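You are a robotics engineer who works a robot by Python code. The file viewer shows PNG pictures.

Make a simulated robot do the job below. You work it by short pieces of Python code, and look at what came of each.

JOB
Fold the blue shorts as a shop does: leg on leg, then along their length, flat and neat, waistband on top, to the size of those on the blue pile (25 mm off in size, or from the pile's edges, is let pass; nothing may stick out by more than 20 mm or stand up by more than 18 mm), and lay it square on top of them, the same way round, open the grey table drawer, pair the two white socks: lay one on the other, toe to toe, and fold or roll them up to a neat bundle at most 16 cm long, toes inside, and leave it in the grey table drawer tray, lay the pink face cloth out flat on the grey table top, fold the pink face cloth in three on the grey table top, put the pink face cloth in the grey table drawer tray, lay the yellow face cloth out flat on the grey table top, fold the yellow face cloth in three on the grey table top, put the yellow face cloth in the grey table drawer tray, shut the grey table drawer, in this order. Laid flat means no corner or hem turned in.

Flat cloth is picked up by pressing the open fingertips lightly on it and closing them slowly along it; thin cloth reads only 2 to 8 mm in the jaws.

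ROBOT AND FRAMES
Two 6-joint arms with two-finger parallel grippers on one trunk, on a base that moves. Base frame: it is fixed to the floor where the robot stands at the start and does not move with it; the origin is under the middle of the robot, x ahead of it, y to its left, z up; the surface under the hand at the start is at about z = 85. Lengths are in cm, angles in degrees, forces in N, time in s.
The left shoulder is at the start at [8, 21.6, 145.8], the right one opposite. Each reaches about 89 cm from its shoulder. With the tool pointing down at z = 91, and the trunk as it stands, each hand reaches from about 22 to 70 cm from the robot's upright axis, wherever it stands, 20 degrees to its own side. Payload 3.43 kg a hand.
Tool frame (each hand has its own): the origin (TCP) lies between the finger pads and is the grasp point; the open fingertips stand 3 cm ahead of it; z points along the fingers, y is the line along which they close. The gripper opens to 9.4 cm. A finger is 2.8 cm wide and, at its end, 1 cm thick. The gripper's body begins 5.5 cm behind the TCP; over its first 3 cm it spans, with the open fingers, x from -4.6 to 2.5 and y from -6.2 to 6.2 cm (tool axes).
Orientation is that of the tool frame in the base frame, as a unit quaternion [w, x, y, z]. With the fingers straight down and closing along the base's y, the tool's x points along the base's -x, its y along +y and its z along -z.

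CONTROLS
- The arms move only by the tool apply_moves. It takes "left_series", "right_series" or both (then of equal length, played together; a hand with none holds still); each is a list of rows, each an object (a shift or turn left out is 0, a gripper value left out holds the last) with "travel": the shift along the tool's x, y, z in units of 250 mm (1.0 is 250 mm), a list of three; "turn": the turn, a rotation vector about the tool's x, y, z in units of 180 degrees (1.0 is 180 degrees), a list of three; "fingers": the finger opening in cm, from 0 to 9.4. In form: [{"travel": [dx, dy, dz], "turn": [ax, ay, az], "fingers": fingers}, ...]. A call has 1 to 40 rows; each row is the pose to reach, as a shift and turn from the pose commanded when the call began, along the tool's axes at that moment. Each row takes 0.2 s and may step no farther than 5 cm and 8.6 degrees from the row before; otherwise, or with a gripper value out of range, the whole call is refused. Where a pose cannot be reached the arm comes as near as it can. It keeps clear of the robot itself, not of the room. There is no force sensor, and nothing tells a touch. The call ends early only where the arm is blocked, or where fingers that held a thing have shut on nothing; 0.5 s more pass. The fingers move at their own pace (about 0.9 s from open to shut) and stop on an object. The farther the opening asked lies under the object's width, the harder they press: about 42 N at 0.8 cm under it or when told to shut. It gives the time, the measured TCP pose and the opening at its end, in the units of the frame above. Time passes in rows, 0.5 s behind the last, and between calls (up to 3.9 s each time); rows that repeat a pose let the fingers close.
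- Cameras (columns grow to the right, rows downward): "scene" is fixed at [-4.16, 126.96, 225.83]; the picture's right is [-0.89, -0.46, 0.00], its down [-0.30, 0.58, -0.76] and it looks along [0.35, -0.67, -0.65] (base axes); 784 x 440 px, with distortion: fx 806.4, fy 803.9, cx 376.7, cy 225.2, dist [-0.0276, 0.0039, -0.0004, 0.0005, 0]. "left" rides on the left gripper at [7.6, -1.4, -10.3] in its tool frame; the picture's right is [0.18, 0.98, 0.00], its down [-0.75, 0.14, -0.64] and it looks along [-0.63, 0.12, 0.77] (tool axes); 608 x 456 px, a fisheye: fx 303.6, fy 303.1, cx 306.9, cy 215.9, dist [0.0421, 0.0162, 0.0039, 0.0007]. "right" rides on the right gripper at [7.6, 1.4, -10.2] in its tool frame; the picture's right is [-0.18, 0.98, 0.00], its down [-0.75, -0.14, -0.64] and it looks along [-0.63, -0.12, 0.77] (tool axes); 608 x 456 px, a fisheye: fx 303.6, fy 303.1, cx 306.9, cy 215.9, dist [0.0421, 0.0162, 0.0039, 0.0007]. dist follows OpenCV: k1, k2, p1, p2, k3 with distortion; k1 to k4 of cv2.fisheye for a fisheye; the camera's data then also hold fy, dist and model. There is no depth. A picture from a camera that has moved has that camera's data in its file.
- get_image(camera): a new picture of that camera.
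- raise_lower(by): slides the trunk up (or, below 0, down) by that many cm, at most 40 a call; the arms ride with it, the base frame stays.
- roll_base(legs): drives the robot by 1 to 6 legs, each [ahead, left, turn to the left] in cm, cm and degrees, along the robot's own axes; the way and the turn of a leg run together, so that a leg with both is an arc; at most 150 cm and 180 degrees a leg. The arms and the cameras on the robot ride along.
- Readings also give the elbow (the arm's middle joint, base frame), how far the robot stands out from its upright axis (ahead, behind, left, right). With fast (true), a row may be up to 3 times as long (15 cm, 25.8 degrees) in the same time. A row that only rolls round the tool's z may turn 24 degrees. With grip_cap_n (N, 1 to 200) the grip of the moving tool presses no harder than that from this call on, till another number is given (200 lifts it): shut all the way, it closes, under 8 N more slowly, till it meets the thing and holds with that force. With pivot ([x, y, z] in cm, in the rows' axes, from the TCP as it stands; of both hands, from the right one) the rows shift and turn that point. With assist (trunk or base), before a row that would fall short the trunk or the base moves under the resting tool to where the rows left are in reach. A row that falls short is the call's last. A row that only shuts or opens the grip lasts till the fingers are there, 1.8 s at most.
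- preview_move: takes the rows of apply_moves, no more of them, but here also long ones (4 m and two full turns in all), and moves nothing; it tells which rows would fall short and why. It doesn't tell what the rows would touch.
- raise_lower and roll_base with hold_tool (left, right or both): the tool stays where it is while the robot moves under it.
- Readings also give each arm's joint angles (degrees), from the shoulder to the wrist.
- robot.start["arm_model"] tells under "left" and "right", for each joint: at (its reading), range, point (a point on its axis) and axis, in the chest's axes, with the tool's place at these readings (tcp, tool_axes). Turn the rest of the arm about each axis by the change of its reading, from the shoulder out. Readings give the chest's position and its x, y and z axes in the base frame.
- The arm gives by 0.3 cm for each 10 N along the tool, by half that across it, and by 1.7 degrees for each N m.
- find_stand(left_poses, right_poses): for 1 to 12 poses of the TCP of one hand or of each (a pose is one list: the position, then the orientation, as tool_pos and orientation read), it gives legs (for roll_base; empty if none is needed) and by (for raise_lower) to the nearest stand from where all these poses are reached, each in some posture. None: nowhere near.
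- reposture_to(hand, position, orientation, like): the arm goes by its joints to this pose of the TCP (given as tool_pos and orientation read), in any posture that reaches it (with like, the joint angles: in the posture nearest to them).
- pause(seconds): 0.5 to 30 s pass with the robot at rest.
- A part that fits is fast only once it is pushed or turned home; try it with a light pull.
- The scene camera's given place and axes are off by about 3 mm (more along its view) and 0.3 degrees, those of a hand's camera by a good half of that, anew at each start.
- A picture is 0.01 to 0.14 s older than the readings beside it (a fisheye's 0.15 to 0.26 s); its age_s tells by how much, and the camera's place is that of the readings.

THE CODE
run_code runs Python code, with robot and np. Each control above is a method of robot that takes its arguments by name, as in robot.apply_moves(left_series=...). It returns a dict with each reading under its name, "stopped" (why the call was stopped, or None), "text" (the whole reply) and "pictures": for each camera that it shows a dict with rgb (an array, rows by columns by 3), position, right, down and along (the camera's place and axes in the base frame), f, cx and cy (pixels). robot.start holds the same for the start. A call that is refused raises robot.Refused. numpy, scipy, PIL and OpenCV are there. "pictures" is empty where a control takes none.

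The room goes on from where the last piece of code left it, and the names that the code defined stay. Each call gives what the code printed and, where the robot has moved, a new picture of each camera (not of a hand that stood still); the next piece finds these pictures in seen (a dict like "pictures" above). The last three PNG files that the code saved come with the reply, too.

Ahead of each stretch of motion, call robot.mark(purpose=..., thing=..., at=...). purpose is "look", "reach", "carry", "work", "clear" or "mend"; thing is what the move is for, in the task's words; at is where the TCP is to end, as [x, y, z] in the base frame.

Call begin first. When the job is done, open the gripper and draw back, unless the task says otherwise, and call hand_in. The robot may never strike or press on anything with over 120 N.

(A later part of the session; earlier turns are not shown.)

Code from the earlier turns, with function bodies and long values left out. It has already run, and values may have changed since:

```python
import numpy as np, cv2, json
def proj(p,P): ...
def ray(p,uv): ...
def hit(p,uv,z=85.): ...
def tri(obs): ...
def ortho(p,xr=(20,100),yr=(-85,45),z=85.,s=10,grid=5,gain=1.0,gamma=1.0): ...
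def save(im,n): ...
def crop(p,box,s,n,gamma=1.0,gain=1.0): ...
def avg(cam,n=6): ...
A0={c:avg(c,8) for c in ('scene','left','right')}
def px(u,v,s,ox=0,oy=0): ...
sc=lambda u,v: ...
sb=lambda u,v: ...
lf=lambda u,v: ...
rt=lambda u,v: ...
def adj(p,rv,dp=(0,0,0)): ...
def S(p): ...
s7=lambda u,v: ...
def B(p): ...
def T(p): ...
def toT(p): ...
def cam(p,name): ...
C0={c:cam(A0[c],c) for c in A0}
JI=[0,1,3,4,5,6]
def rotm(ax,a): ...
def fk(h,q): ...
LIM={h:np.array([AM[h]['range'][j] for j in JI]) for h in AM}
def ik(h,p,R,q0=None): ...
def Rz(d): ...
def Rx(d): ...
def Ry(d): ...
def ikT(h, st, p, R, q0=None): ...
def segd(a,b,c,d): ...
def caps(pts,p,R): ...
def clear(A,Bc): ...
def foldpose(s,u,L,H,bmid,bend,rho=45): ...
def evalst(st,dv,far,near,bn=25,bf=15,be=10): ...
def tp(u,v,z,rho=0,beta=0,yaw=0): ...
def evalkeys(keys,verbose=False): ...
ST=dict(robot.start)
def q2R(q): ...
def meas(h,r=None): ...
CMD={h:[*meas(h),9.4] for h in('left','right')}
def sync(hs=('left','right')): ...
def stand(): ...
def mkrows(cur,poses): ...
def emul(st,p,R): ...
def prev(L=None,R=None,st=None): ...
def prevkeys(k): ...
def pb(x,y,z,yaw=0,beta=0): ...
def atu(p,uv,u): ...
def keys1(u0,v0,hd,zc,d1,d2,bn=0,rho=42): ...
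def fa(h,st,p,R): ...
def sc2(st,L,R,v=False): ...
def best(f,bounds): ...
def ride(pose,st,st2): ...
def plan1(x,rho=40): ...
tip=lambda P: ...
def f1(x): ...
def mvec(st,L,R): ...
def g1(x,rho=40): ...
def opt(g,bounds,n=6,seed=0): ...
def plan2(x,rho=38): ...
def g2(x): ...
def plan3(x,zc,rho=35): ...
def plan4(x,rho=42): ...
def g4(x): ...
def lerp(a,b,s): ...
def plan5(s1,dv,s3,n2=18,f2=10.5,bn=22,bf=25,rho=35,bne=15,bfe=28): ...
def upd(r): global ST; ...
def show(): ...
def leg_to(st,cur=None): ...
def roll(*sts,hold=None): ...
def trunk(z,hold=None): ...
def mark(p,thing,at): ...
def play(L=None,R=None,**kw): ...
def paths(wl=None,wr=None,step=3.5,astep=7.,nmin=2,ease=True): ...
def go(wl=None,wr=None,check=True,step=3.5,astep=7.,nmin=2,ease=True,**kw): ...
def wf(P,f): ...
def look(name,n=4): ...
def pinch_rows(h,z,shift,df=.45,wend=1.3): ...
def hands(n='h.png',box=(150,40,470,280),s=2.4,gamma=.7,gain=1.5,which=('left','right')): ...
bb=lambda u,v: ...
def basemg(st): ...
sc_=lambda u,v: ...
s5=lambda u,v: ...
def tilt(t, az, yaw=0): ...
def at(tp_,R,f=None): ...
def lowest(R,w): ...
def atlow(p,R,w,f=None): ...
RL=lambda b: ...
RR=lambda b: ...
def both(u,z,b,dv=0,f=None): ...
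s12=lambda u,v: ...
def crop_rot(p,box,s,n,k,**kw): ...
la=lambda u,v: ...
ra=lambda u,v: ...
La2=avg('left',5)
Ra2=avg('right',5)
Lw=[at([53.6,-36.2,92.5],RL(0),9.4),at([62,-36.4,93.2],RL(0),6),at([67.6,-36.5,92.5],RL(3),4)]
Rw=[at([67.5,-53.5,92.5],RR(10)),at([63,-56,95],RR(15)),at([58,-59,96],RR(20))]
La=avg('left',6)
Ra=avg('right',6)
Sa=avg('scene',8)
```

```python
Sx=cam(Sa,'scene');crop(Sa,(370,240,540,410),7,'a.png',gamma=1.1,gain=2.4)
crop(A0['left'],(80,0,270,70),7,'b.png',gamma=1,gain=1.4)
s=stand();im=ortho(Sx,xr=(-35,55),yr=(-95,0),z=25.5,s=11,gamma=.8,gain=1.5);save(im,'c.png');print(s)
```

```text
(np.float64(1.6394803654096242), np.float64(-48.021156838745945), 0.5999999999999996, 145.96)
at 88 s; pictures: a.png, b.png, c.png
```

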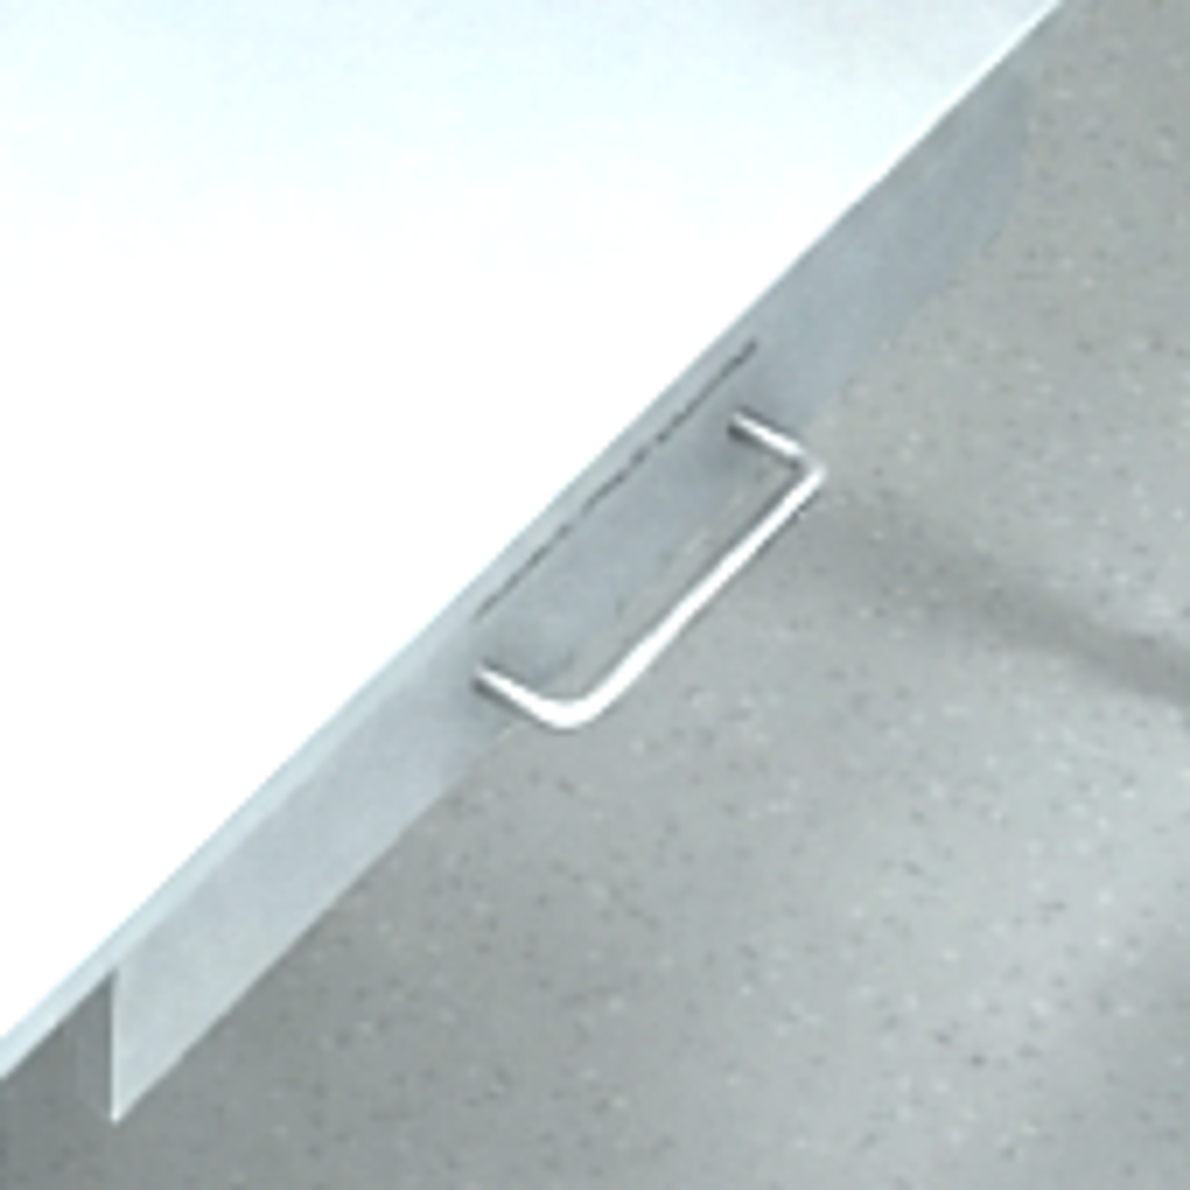

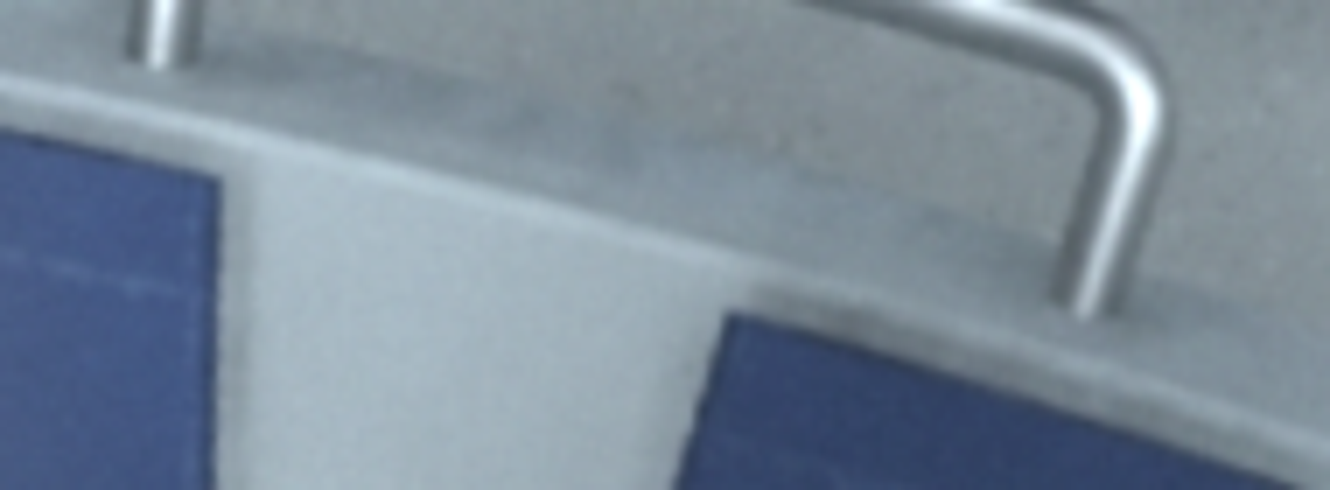

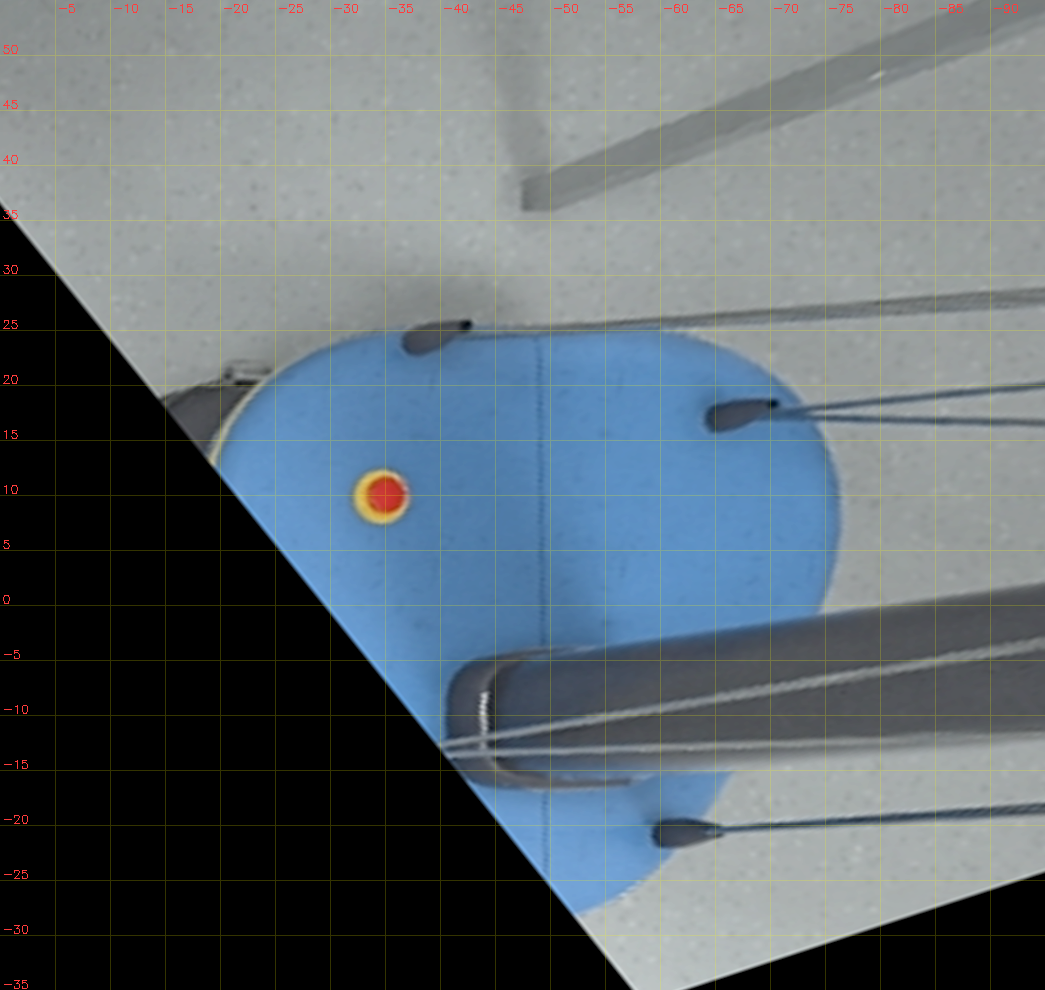

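```python
sa=lambda u,v:px(u,v,7,370,240);lb=lambda u,v:px(u,v,7,80,0)
print(tri([(Sx,sa(481,676)),(C0['left'],lb(1088,308))]),tri([(Sx,sa(735,423)),(C0['left'],lb(162,62))]))
for uv in[(567,722),(815,470),(690,605)]: print([hit(Sx,sa(*uv),z) for z in(76,76.5,77)])
for uv in[(900,5),(1040,40)]: print([hit(C0['left'],lb(*uv),z) for z in(76,76.5,77)])
DOPEN=28
def basemg(st):
    m=99;Rb=Rz(st[2])[:2,:2];o=np.array(st[:2])
    for c,r in[((6.5,10.5),17.5),((6.5,-10.5),17.5),((15,16.5),10),((15,-16.5),10),((-14,0),17)]:
        pc=o+Rb@np.array(c)
        for l in[(45.7,36.3),(45.7,44),(45.7,-71)]: m=min(m,np.linalg.norm(pc-l)-r-2.1)
    for c,r in[((11.5,12),0),((8,-14),0),((-18,12),0),((-20,-11),0),((-13,0),7.5)]:
        pc=o+Rb@np.array(c);m=min(m,40.5-pc[0]-r)
        if DOPEN:
            d=np.maximum([42-DOPEN-pc[0],max(-27.5-pc[1],pc[1]-31.7)],0);m=min(m,np.linalg.norm(d)-r)
            d=np.maximum([38-DOPEN-pc[0],max(-6-pc[1],pc[1]-11)],0);m=min(m,np.linalg.norm(d)-r)
    return m
for st in[(15,-49,0,130),(18,-46,0,130),(19,-45,-5,130),(20,-45,0,130)]:
    for b in(12,18):
        print(st,b,end=' ');sc2(st,at([91.3,-35,85.3],tilt(b,0))[:2],at([92.3,-65,85.3],tilt(b,0))[:2],v=True)
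for st in[(1.6,-48,.6,130),(-2,-46,15,130),(0,-46,20,130)]:
    for u in(40,26,12): print(st,u,fa('left',st,*at([u,1,76],tilt(62,0,-90))[:2])[0])
```

```text
(array([41.94, 10.74, 76.29]), [array([0.4, 0.1]), array([0.1, 1. ])]) (array([41.97, -5.36, 76.27]), [array([ 0.5, -0.2]), array([1., 1.])])
[array([38.6 , 10.41, 76.  ]), array([38.38, 10.79, 76.5 ]), array([38.15, 11.16, 77.  ])]
[array([38.56, -5.28, 76.  ]), array([38.33, -4.85, 76.5 ]), array([38.11, -4.42, 77.  ])]
[array([38.37,  3.13, 76.  ]), array([38.14,  3.53, 76.5 ]), array([37.91,  3.93, 77.  ])]
[array([38.27,  6.48, 76.  ]), array([38.23,  6.62, 76.5 ]), array([38.18,  6.76, 77.  ])]
[array([38.18,  8.7 , 76.  ]), array([38.13,  8.81, 76.5 ]), array([38.08,  8.92, 77.  ])]
(15, -49, 0, 130) 12 {'reach': 2, 'yawin': 47, 'yawout': 114, 'el': 116, 'wr': 39, 'sh': 123} {'reach': 0, 'yawin': 49, 'yawout': 112, 'el': 127, 'wr': 45, 'sh': 128} base 4.5 clr 18.0
(15, -49, 0, 130) 18 {'reach': 6, 'yawin': 47, 'yawout': 114, 'el': 101, 'wr': 38, 'sh': 114} {'reach': 4, 'yawin': 49, 'yawout': 112, 'el': 105, 'wr': 40, 'sh': 117} base 4.5 clr 18.0
(18, -46, 0, 130) 12 {'reach': 7, 'yawin': 44, 'yawout': 117, 'el': 99, 'wr': 31, 'sh': 114} {'reach': 6, 'yawin': 52, 'yawout': 109, 'el': 99, 'wr': 31, 'sh': 114} base 3.2 clr 18.0
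(18, -46, 0, 130) 18 {'reach': 11, 'yawin': 44, 'yawout': 117, 'el': 89, 'wr': 33, 'sh': 108} {'reach': 10, 'yawin': 52, 'yawout': 109, 'el': 89, 'wr': 33, 'sh': 108} base 3.2 clr 18.0
(19, -45, -5, 130) 12 {'reach': 12, 'yawin': 48, 'yawout': 113, 'el': 86, 'wr': 25, 'sh': 107} {'reach': 5, 'yawin': 47, 'yawout': 114, 'el': 104, 'wr': 33, 'sh': 117} base 3.5 clr 18.0
(19, -45, -5, 130) 18 {'reach': 16, 'yawin': 48, 'yawout': 113, 'el': 79, 'wr': 28, 'sh': 103} {'reach': 9, 'yawin': 47, 'yawout': 114, 'el': 93, 'wr': 35, 'sh': 111} base 3.5 clr 18.0
(20, -45, 0, 130) 12 {'reach': 10, 'yawin': 43, 'yawout': 118, 'el': 90, 'wr': 27, 'sh': 110} {'reach': 10, 'yawin': 52, 'yawout': 109, 'el': 90, 'wr': 27, 'sh': 109} base 2.2 clr 18.0
(20, -45, 0, 130) 18 {'reach': 14, 'yawin': 42, 'yawout': 119, 'el': 82, 'wr': 29, 'sh': 105} {'reach': 14, 'yawin': 52, 'yawout': 109, 'el': 82, 'wr': 29, 'sh': 104} base 2.2 clr 18.0
(1.6, -48, 0.6, 130) 40 {'reach': np.float64(33.02018642303858), 'yawin': np.float64(123.48646495082846), 'yawout': np.float64(37.51353504917154), 'el': np.float64(52.989860661029724), 'wr': np.float64(45.03436606635246), 'sh': np.float64(56.71129186170067)}
(1.6, -48, 0.6, 130) 26 {'reach': np.float64(34.60097152012055), 'yawin': np.float64(151.91190720548167), 'yawout': np.float64(9.088092794518332), 'el': np.float64(50.970285000266216), 'wr': np.float64(20.107335535227563), 'sh': np.float64(54.485532238853146)}
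(1.6, -48, 0.6, 130) 12 {'reach': np.float64(28.692995928378267), 'yawin': np.float64(176.88818675350308), 'yawout': np.float64(-15.888186753503078), 'el': np.float64(58.743173692998454), 'wr': np.float64(-1.2678283711315714), 'sh': np.float64(62.52829548895329)}
(-2, -46, 15, 130) 40 {'reach': np.float64(31.091233096610537), 'yawin': np.float64(90.55350286249285), 'yawout': np.float64(70.44649713750715), 'el': np.float64(55.51138259106469), 'wr': np.float64(61.0840799566419), 'sh': np.float64(59.3468524655831)}
(-2, -46, 15, 130) 26 {'reach': np.float64(37.728615288666504), 'yawin': np.float64(116.97282214628791), 'yawout': np.float64(44.02717785371209), 'el': np.float64(47.086327275595096), 'wr': np.float64(38.52284824092622), 'sh': np.float64(49.849430268004014)}
(-2, -46, 15, 130) 12 {'reach': np.float64(36.679928432970655), 'yawin': np.float64(149.1939078076971), 'yawout': np.float64(11.806092192302913), 'el': np.float64(48.3729605513324), 'wr': np.float64(10.241815686408472), 'sh': np.float64(51.44389625456279)}
(0, -46, 20, 130) 40 {'reach': np.float64(31.17710115243625), 'yawin': np.float64(85.43519099206469), 'yawout': np.float64(75.56480900793531), 'el': np.float64(55.397722859359874), 'wr': np.float64(61.185947696109544), 'sh': np.float64(59.231148040644676)}
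(0, -46, 20, 130) 26 {'reach': np.float64(37.82235007910472), 'yawin': np.float64(111.9170133670865), 'yawout': np.float64(49.0829866329135), 'el': np.float64(46.97205601559418), 'wr': np.float64(38.58613686509432), 'sh': np.float64(49.70465920141896)}
(0, -46, 20, 130) 12 {'reach': np.float64(36.774766770081214), 'yawin': np.float64(144.26125588568175), 'yawout': np.float64(16.73874411431825), 'el': np.float64(48.25597552832457), 'wr': np.float64(10.197510340912743), 'sh': np.float64(51.301517358702135)}
at 88 s; pictures: none, as the robot has not moved
```

```python
mark('reach','grey table drawer',[31.5,1.5,80.5])
roll((-3,-44,15));show()
Rh=tilt(62,0,-90)
go([at([44,-5,98],RL(40),4.5),at([34,1.5,94.6],Rh,4.5)],[at([56,-43,106],tilt(32,8,45),4),at([57,-44,115],tilt(42,15,0),4.6)],step=4,astep=8)
trunk(130);show()
Lc=look('left',4)
im=Lc['rgb'].copy();im=cv2.resize(im,None,fx=2.2,fy=2.2,interpolation=cv2.INTER_CUBIC)
for P in[[38.3,v,76.3] for v in np.arange(-4,10,1.)]+[[41.95,10.7,76.3],[41.95,-5.35,76.3]]:
    q=(proj(Lc,np.array(P))+.5)*2.2;cv2.circle(im,(int(q[0]),int(q[1])),3,(255,0,0),-1)
save(im,'a.png')
```

```text
stand [ -3.4 -44.   15.2 146. ] t 89.8
left tip [ 49.78 -15.61  97.07] cmd [ 49.78 -15.61  97.07] z [ 0.3   0.07 -0.95] w 3.96 q [-10.3, 15.1, 0.0, 95.1, -2.9, -92.5, -81.1]
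right tip [ 54.13 -40.32  96.14] cmd [ 54.13 -40.32  96.14] z [ 0.33  0.08 -0.94] w 3.44 q [-14.3, 10.9, 0.0, 98.6, -5.1, -90.2, -76.2]
stand [ -3.4 -44.1  15.1 130. ] t 95.9
left tip [34.19  1.33 78.74] cmd [34.19  1.33 78.74] z [ 0.88  0.   -0.47] w 4.36 q [42.2, -13.6, 0.0, 102.9, 57.9, -61.0, -164.0]
right tip [ 57.19 -44.23  99.01] cmd [ 57.19 -44.23  99.01] z [ 0.64  0.17 -0.75] w 4.64 q [-9.6, 11.9, 0.0, 126.2, -6.7, -96.7, 6.5]
at 96 s; pictures: scene, right, left, a.png
```

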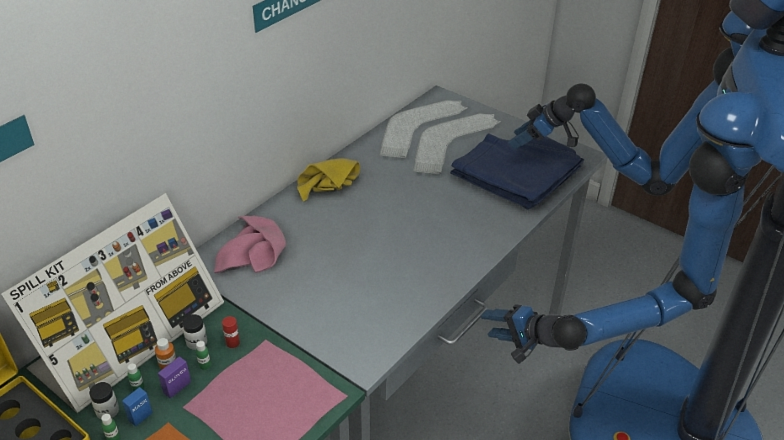

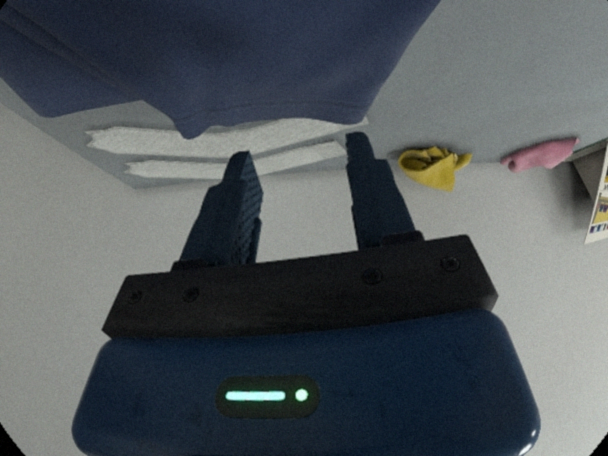

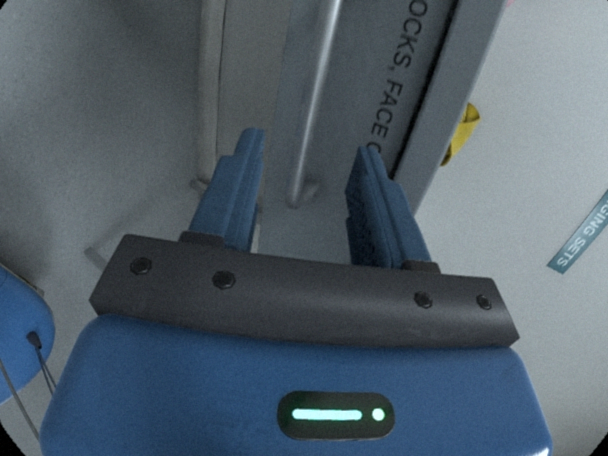

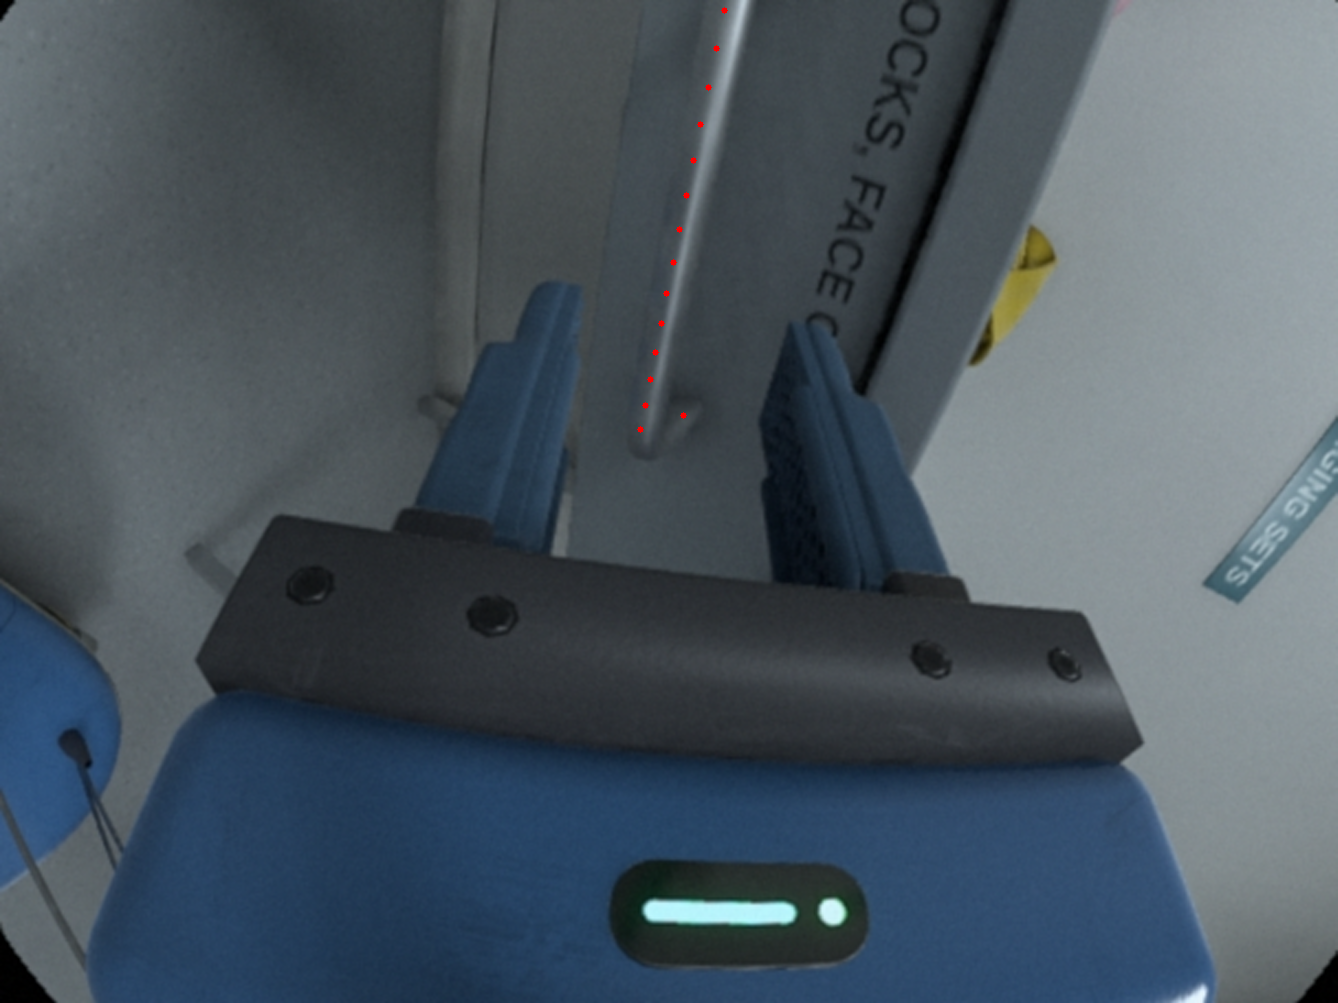

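```python
for h in LIM: LIM[h][0,0]=-107
def curq(h): return np.array([ST[h+'_joint angles'][j] for j in JI])
BAR=np.array([38.3,1.5,76.45])
def hp(D,b,az=0,dep=2.0):
    R=tilt(b,0,-90)@Ry(az)
    return at(BAR-[D,0,0]+dep*R[:,2],R)
for b in(62,70,78):
  for az in(0,20,-20):
    q=curq('left');o=[]
    for D in(0,10,20,30):
        P=hp(D,b,az);q,e,mg,pts=ikT('left',stand(),P[0],P[1],q);o.append((int(q[0]),int(q[3]),int(q[4]),int(q[5])))
    print(b,az,np.round(P[1][:,2],2),o)
```

```text
62 0 [ 0.88  0.   -0.47] [(32, 58, -50, -163), (49, 62, -64, -174), (73, 62, -84, -186), (97, 58, -106, -197)]
62 20 [ 0.83  0.34 -0.44] [(20, 31, -22, -135), (37, 57, -32, -167), (68, 67, -58, -189), (103, 63, -90, -203)]
62 -20 [ 0.83 -0.34 -0.44] [(38, 65, -74, -171), (53, 63, -87, -176), (71, 60, -103, -184), (90, 54, -119, -195)]
70 0 [ 0.94  0.   -0.34] [(34, 73, -48, -177), (52, 73, -64, -184), (76, 70, -87, -192), (99, 63, -108, -200)]
70 20 [ 0.88  0.34 -0.32] [(21, 65, -16, -166), (40, 79, -32, -186), (72, 77, -62, -197), (106, 69, -94, -205)]
70 -20 [ 0.88 -0.34 -0.32] [(40, 74, -73, -181), (55, 71, -87, -184), (73, 66, -104, -191), (92, 59, -120, -200)]
78 0 [ 0.98  0.   -0.21] [(35, 88, -49, -191), (54, 84, -66, -194), (78, 77, -89, -198), (101, 69, -111, -203)]
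78 20 [ 0.92  0.34 -0.2 ] [(22, 108, -17, -207), (42, 98, -36, -203), (75, 86, -67, -203), (108, 74, -98, -206)]
78 -20 [ 0.92 -0.34 -0.2 ] [(41, 83, -74, -192), (56, 78, -88, -193), (75, 72, -105, -197), (93, 63, -122, -204)]
at 96 s; pictures: none, as the robot has not moved
```

```python
def hp(D,b=62,dep=2.0,f=None):
    R=tilt(b,0,90);return at(BAR-[D,0,0]+dep*R[:,2],R,f)
p0,R0=CMD['left'][0].copy(),CMD['left'][1].copy()
# which sign of tool roll raises q7
q,e,mg,_=ikT('left',stand(),p0,R0@Rz(20),curq('left'));sg=1 if q[5]>curq('left')[5] else -1
rows=[(p0,R0@Rz(sg*180*k/8),None) for k in range(1,9)]
print(sg,prev(rows)[:200])
mark('reach','grey table drawer',hp(0)[0])
play(rows)
go([hp(0,f=3.6)],None,step=1.5);show()
hands(box=(100,0,500,260),s=2.5,which=('left',))
```

```text
-1 every row is in reach
stand [ -3.4 -44.1  15.1 130. ] t 100.3
left tip [40.    1.58 75.5 ] cmd [40.07  1.5  75.51] z [ 0.88  0.   -0.47] w 3.62 q [33.3, -7.0, 0.0, 90.9, 58.5, -50.6, 16.4]
right tip [ 57.2  -44.22  98.93] cmd [ 57.19 -44.23  99.01] z [ 0.64  0.17 -0.75] w 4.64 q [-9.6, 11.9, 0.0, 126.2, -6.7, -96.6, 6.5]
at 100 s; pictures: scene, left, h.png
```

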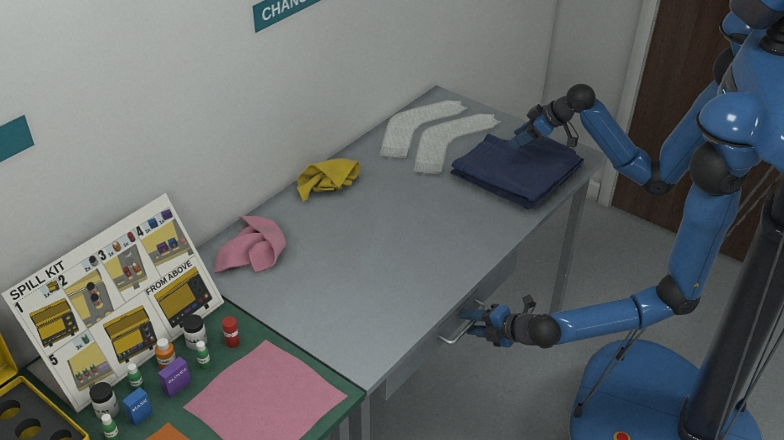

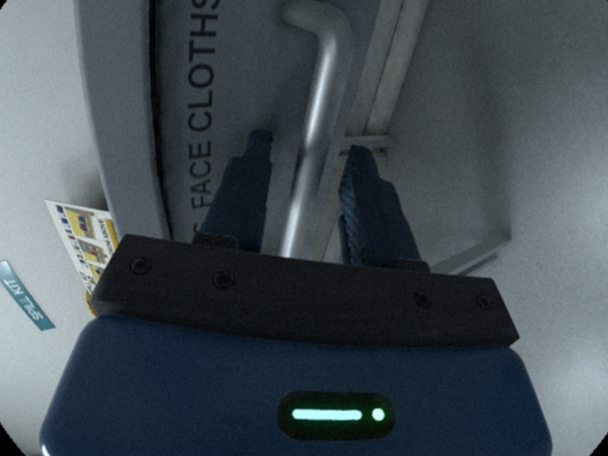

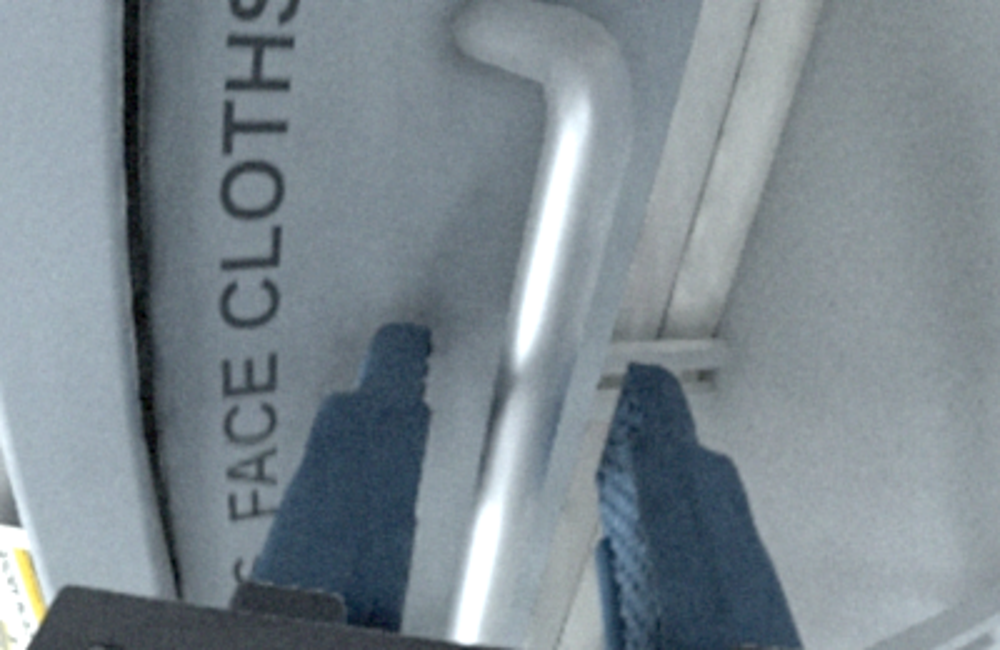

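```python
P=hp(0);play([(P[0],P[1],0.)]);show()
mark('work','grey table drawer',hp(22)[0])
go([hp(22)],None,step=2.0);show()
Sa=avg('scene',4);crop(Sa,(360,220,620,440),5,'a.png',gamma=.9,gain=1.9)
```

```text
stand [ -3.4 -44.1  15.1 130. ] t 101.3
left tip [40.07  1.58 75.59] cmd [40.07  1.5  75.51] z [ 0.88  0.   -0.47] w 1.16 q [33.3, -6.9, 0.0, 90.9, 58.5, -50.6, 16.5]
right tip [ 57.21 -44.24  98.93] cmd [ 57.19 -44.23  99.01] z [ 0.64  0.17 -0.75] w 4.64 q [-9.6, 11.9, 0.0, 126.2, -6.7, -96.6, 6.5]
Traceback (most recent call last):
  File "code61", line 4, in <module>
    go([hp(22)],None,step=2.0);show()
    ~~^^^^^^^^^^^^^^^^^^^^^^^^
  File "code22", line 78, in go
    if 'every row is in reach' not in t: raise RuntimeError(t)
                                         ^^^^^^^^^^^^^^^^^^^^^
RuntimeError: left hand would fall short: row 6, 7, 8, 9, 10, 11, 12, 13, 14 (row 6: the arm would meet the robot's body; short by 2.5 cm and 0.0 degrees; the last pose is in reach with the trunk moved by 10.0 cm; with assist the robot looks for a place from which the rows are in reach)
at 101 s; pictures: scene, left
```

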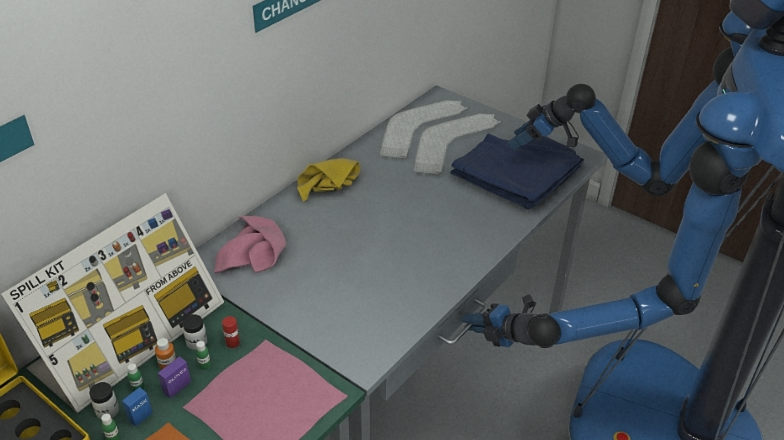

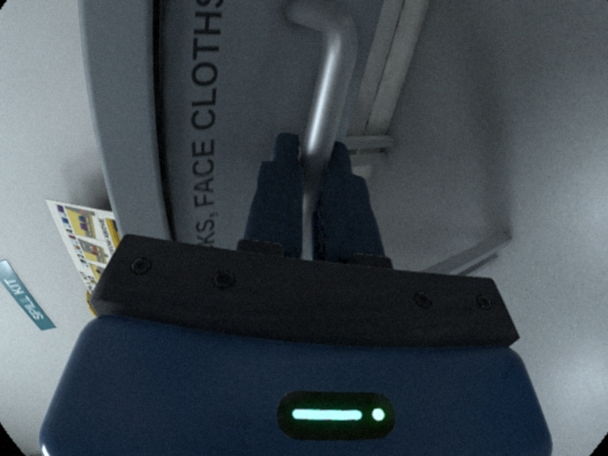

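```python
s=stand()
for st in[(s[0],s[1],s[2],135),(s[0],s[1],s[2],138),(s[0],s[1],s[2],141),(s[0],s[1]-4,s[2],130),(s[0],s[1]-8,s[2],130),(s[0]-4,s[1]-6,s[2],130),(s[0],s[1]-5,s[2]-10,130)]:
    print(np.round(st),prev([hp(D) for D in range(0,33,2)],None,st)[:150])
```

```text
[ -3. -44.  15. 135.] left hand would fall short: row 7, 8, 9, 10, 11, 12, 13, 14, 15, 16, 17 (row 7: the arm would meet the robot's body; short by 1.9 cm and 0.0 degrees; 
[ -3. -44.  15. 138.] left hand would fall short: row 8, 9, 10, 11, 12, 13, 14, 15, 16, 17 (row 8: the arm would meet the robot's body; short by 0.5 cm and 0.0 degrees; ano
[ -3. -44.  15. 141.] every row is in reach
[ -3. -48.  15. 130.] every row is in reach
[ -3. -52.  15. 130.] every row is in reach
[ -7. -50.  15. 130.] every row is in reach
[ -3. -49.   5. 130.] left hand would fall short: row 15, 16, 17 (row 15: joint 1 at its end (1 is at the shoulder); short by 0.4 cm and 0.0 degrees; the last pose is in re
at 101 s; pictures: scene
```

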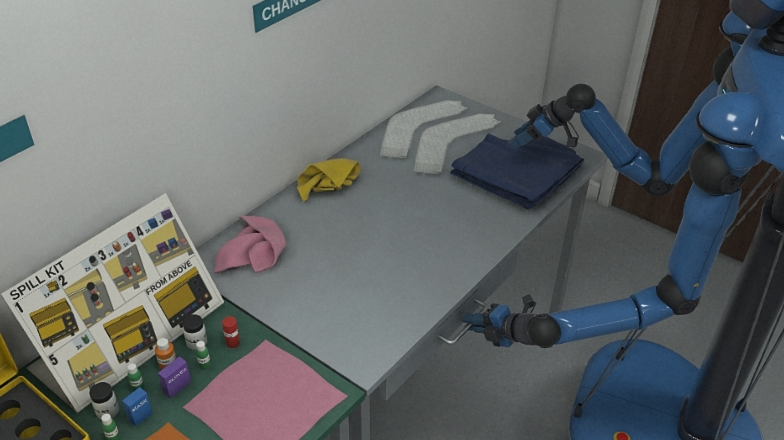

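```python
mark('work','grey table drawer',hp(22)[0])
roll((s[0],s[1]-5.5,s[2]),hold='left');show()
go([hp(22)],None,step=2.0);show()
Sa=avg('scene',4);crop(Sa,(360,220,620,440),5,'a.png',gamma=.9,gain=1.9)
```

```text
stand [ -3.  -49.3  15.3 130. ] t 103.1
left tip [40.04  1.57 75.59] cmd [40.04  1.57 75.59] z [ 0.89 -0.01 -0.47] w 1.16 q [39.4, 0.1, 0.0, 83.5, 60.7, -56.1, 12.0]
right tip [ 57.16 -49.68  98.94] cmd [ 57.16 -49.68  98.94] z [ 0.64  0.17 -0.75] w 4.64 q [-9.6, 11.9, 0.0, 126.2, -6.6, -96.6, 6.5]
stand [ -3.  -49.3  15.3 130. ] t 106.0
left tip [18.11  1.57 75.59] cmd [18.07  1.5  75.51] z [ 0.89 -0.01 -0.46] w 1.16 q [78.3, -10.1, 0.0, 93.8, 62.0, -90.6, -7.1]
right tip [ 57.2  -49.58  98.92] cmd [ 57.16 -49.68  98.94] z [ 0.65  0.17 -0.75] w 4.64 q [-9.6, 11.9, 0.0, 126.2, -6.6, -96.6, 6.5]
at 106 s; pictures: scene, right, left, a.png
```

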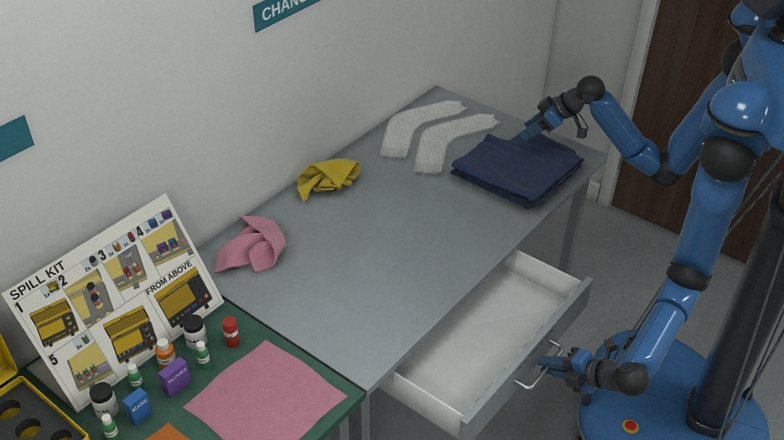

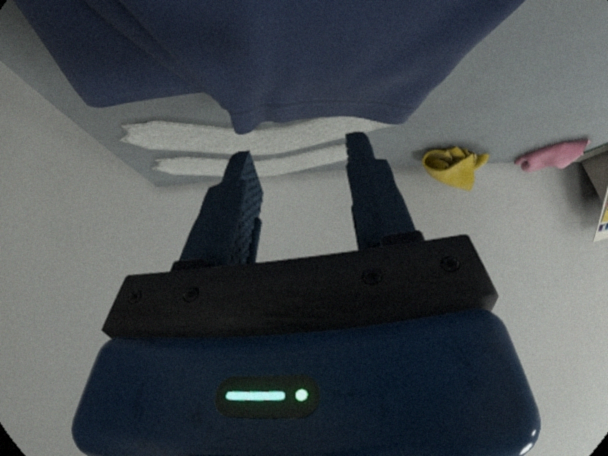

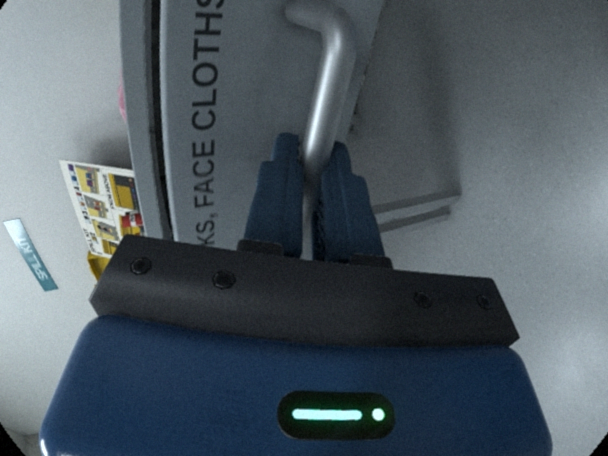

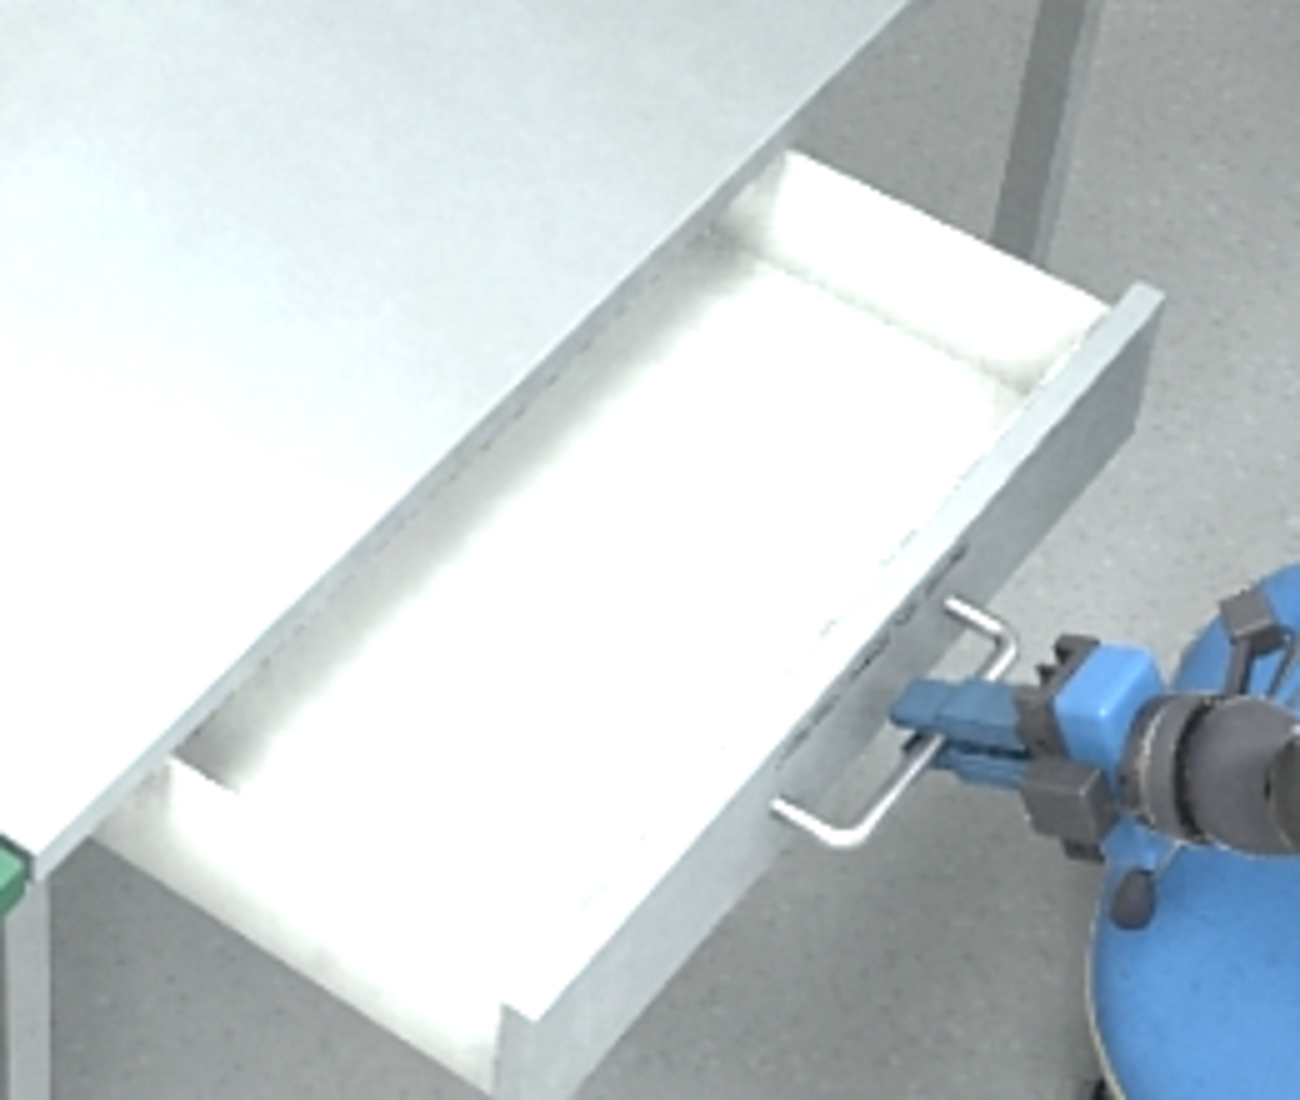

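```python
print(prev([hp(D) for D in range(24,43,2)])[:200])
mark('work','grey table drawer',hp(31)[0])
for D in(25,28,31):
    go([hp(D)],None,step=1.2,grip_cap_n=28)
    e=tip(meas('left'))-tip(CMD['left']);print(D,e,ST['left_gripper_width'])
    if e[0]>.35 or ST['left_gripper_width']<.9: break
Sa=avg('scene',4);crop(Sa,(360,220,660,440),4.5,'a.png',gamma=.9,gain=1.5)
```

```text
left hand would fall short: row 9, 10 (row 9: joint 1, 5 at its end (1 is at the shoulder); short by 2.2 cm and 0.0 degrees; the last pose is in reach with the trunk moved by 10.0 cm; with assist the 
25 [0.01 0.08 0.06] 1.18
28 [0.02 0.07 0.07] 1.18
31 [0.01 0.08 0.07] 1.18
at 109 s; pictures: scene, left, a.png
```

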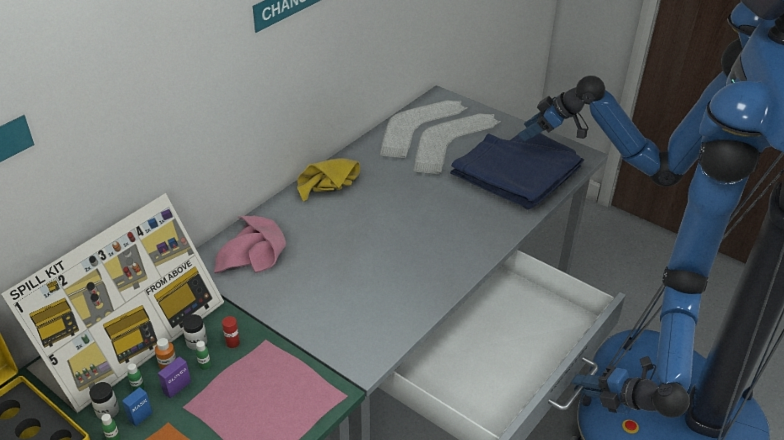

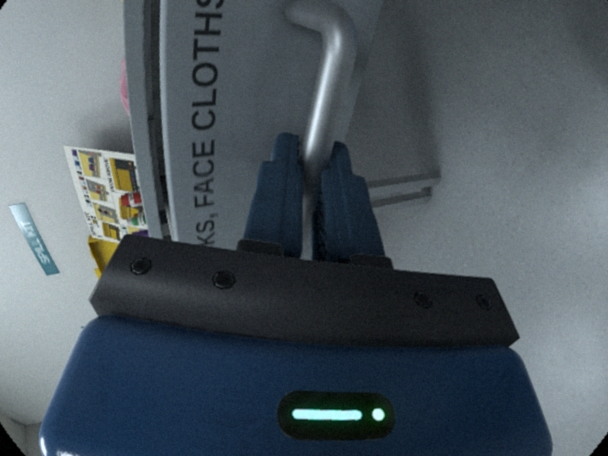

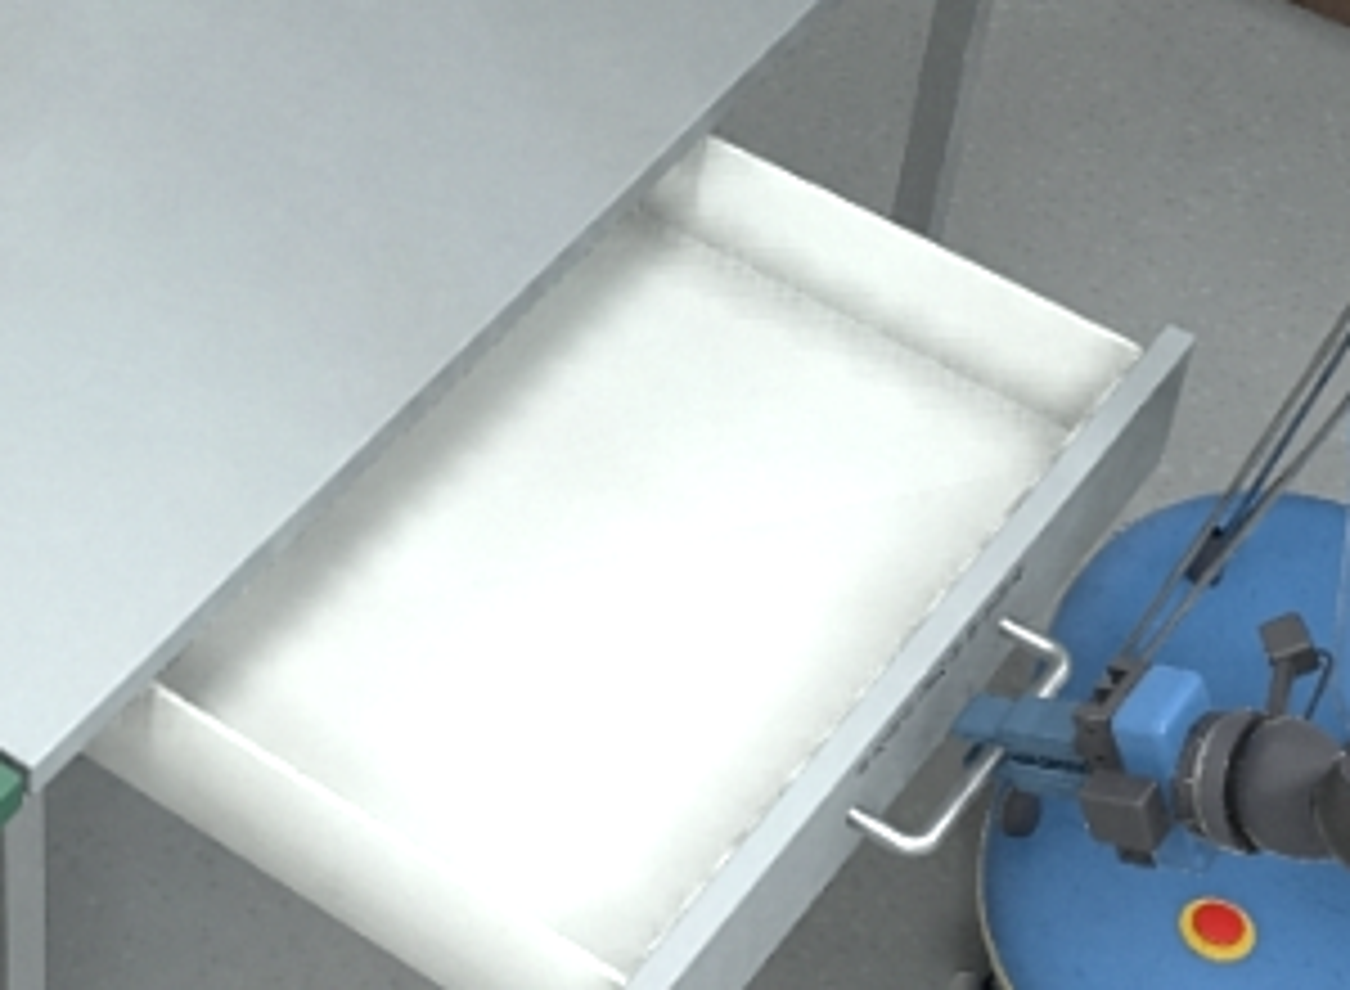

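```python
mark('work','grey table drawer',hp(36)[0])
for D in(33.5,36):
    go([hp(D)],None,step=1.2)
    e=tip(meas('left'))-tip(CMD['left']);print(D,e,ST['left_gripper_width'])
    if e[0]>.35 or ST['left_gripper_width']<.9: break
show()
```

```text
33.5 [0.03 0.08 0.07] 1.18
36 [0.04 0.09 0.07] 1.18
stand [ -3.  -49.3  15.3 130. ] t 110.7
left tip [ 4.1   1.59 75.58] cmd [ 4.07  1.5  75.51] z [ 0.89 -0.01 -0.47] w 1.18 q [103.9, -4.0, 0.0, 87.9, 56.6, -112.4, -20.1]
right tip [ 57.2  -49.56  98.91] cmd [ 57.16 -49.68  98.94] z [ 0.64  0.17 -0.75] w 4.64 q [-9.6, 11.9, 0.0, 126.2, -6.6, -96.6, 6.5]
at 111 s; pictures: scene, left
```

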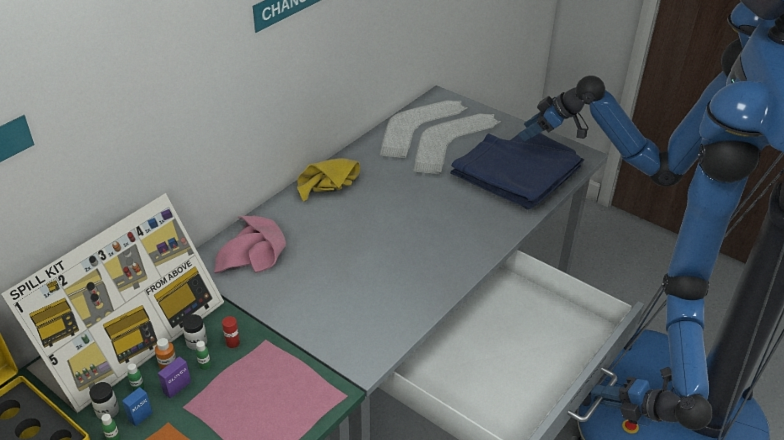

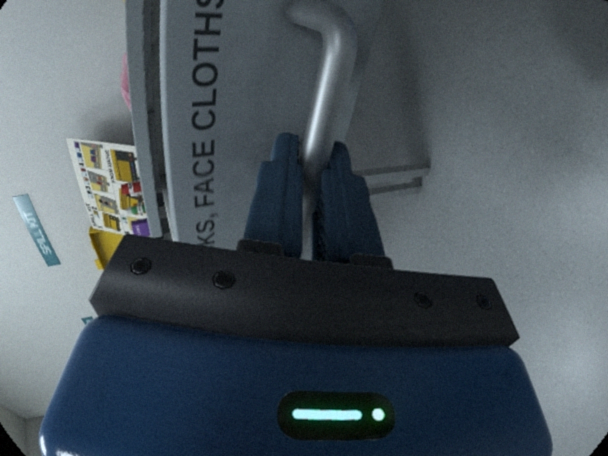

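```python
DOPEN=36
def trace(h,wps,st=None,every=3,step=3.5,astep=7):
    rows=paths(wps,None,step,astep)[0] if h=='left' else paths(None,wps,step,astep)[1]
    q=curq(h);st=st or stand()
    for i,w in enumerate(rows):
        q,e,mg,pts=ikT(h,st,w[0],w[1],q)
        if i%every==0 or i==len(rows)-1: print(i,np.round(tip(w),1),np.round(q),round(mg),'elbow',np.round(pts[2]))
    return rows
Rx1=tilt(60,0,90)@Ry(-12)
print(Rx1[:,2])
Wl=[wf(hp(36),3.4),at([1.0,2.6,77.6],Rx1,3.6),at([1.5,5,86],tilt(58,35,80),4),at([16,3,97],tilt(52,45,45),4.6),at([44,-12,101],tilt(44,15,0),4.6)]
rows=trace('left',Wl,every=2);print(prev(rows[:39])[:300])
```

```text
[ 0.85  0.21 -0.49]
0 [ 3.9  1.6 75.6] [ 105.   -5.   90.   57. -111.  -20.] 2 elbow [ -1. -26.  94.]
2 [ 1.3  2.4 77.1] [ 111.   -8.   95.   58. -110.  -20.] -4 elbow [ -0. -27.  94.]
4 [ 1.   3.6 80.3] [ 111.  -12.  106.   59. -105.  -12.] -4 elbow [  1. -29.  94.]
6 [ 1.5  5.  85.7] [110. -17. 121.  59. -98.   1.] -3 elbow [  3. -32.  94.]
8 [ 4.8  4.7 90.7] [101. -20. 134.  54. -94.   4.] 6 elbow [  3. -35.  95.]
10 [11.9  3.7 95.4] [ 78. -24. 147.  39. -85.  13.] 0 elbow [ -0. -37.  95.]
12 [18.7  2.3 97.7] [ 55. -21. 150.  22. -81.  19.] -3 elbow [ -4. -35.  95.]
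14 [24.9 -0.1 99.1] [ 40. -16. 150.  16. -85.  17.] -3 elbow [ -5. -31.  94.]
16 [ 30.5  -2.9 100.1] [ 28.  -9. 148.  11. -90.  13.] -1 elbow [ -3. -28.  94.]
18 [ 35.3  -5.8 100.7] [ 18.  -3. 145.   7. -94.   8.] 2 elbow [  0. -25.  94.]
20 [ 39.2  -8.4 100.9] [ 11.   2. 141.   5. -96.   4.] 6 elbow [  3. -24.  94.]
22 [ 42.5 -10.8 101. ] [  6.   6. 137.   3. -98.  -0.] 10 elbow [  6. -24.  94.]
23 [ 44. -12. 101.] [  4.   8. 135.   3. -99.  -2.] 12 elbow [  7. -23.  95.]
left hand would fall short: row 2, 3, 4, 5, 6, 7, 8, 9, 10, 11, 12, 13, 14, 15, 16, 17, 18, 19, 20, 21, 22, 23, 24 (row 2: joint 1 at its end (1 is at the shoulder); short by 0.4 cm and 1.0 degrees; another posture of the arm reaches the last pose; with assist the robot looks for a place from which
at 111 s; pictures: scene
```

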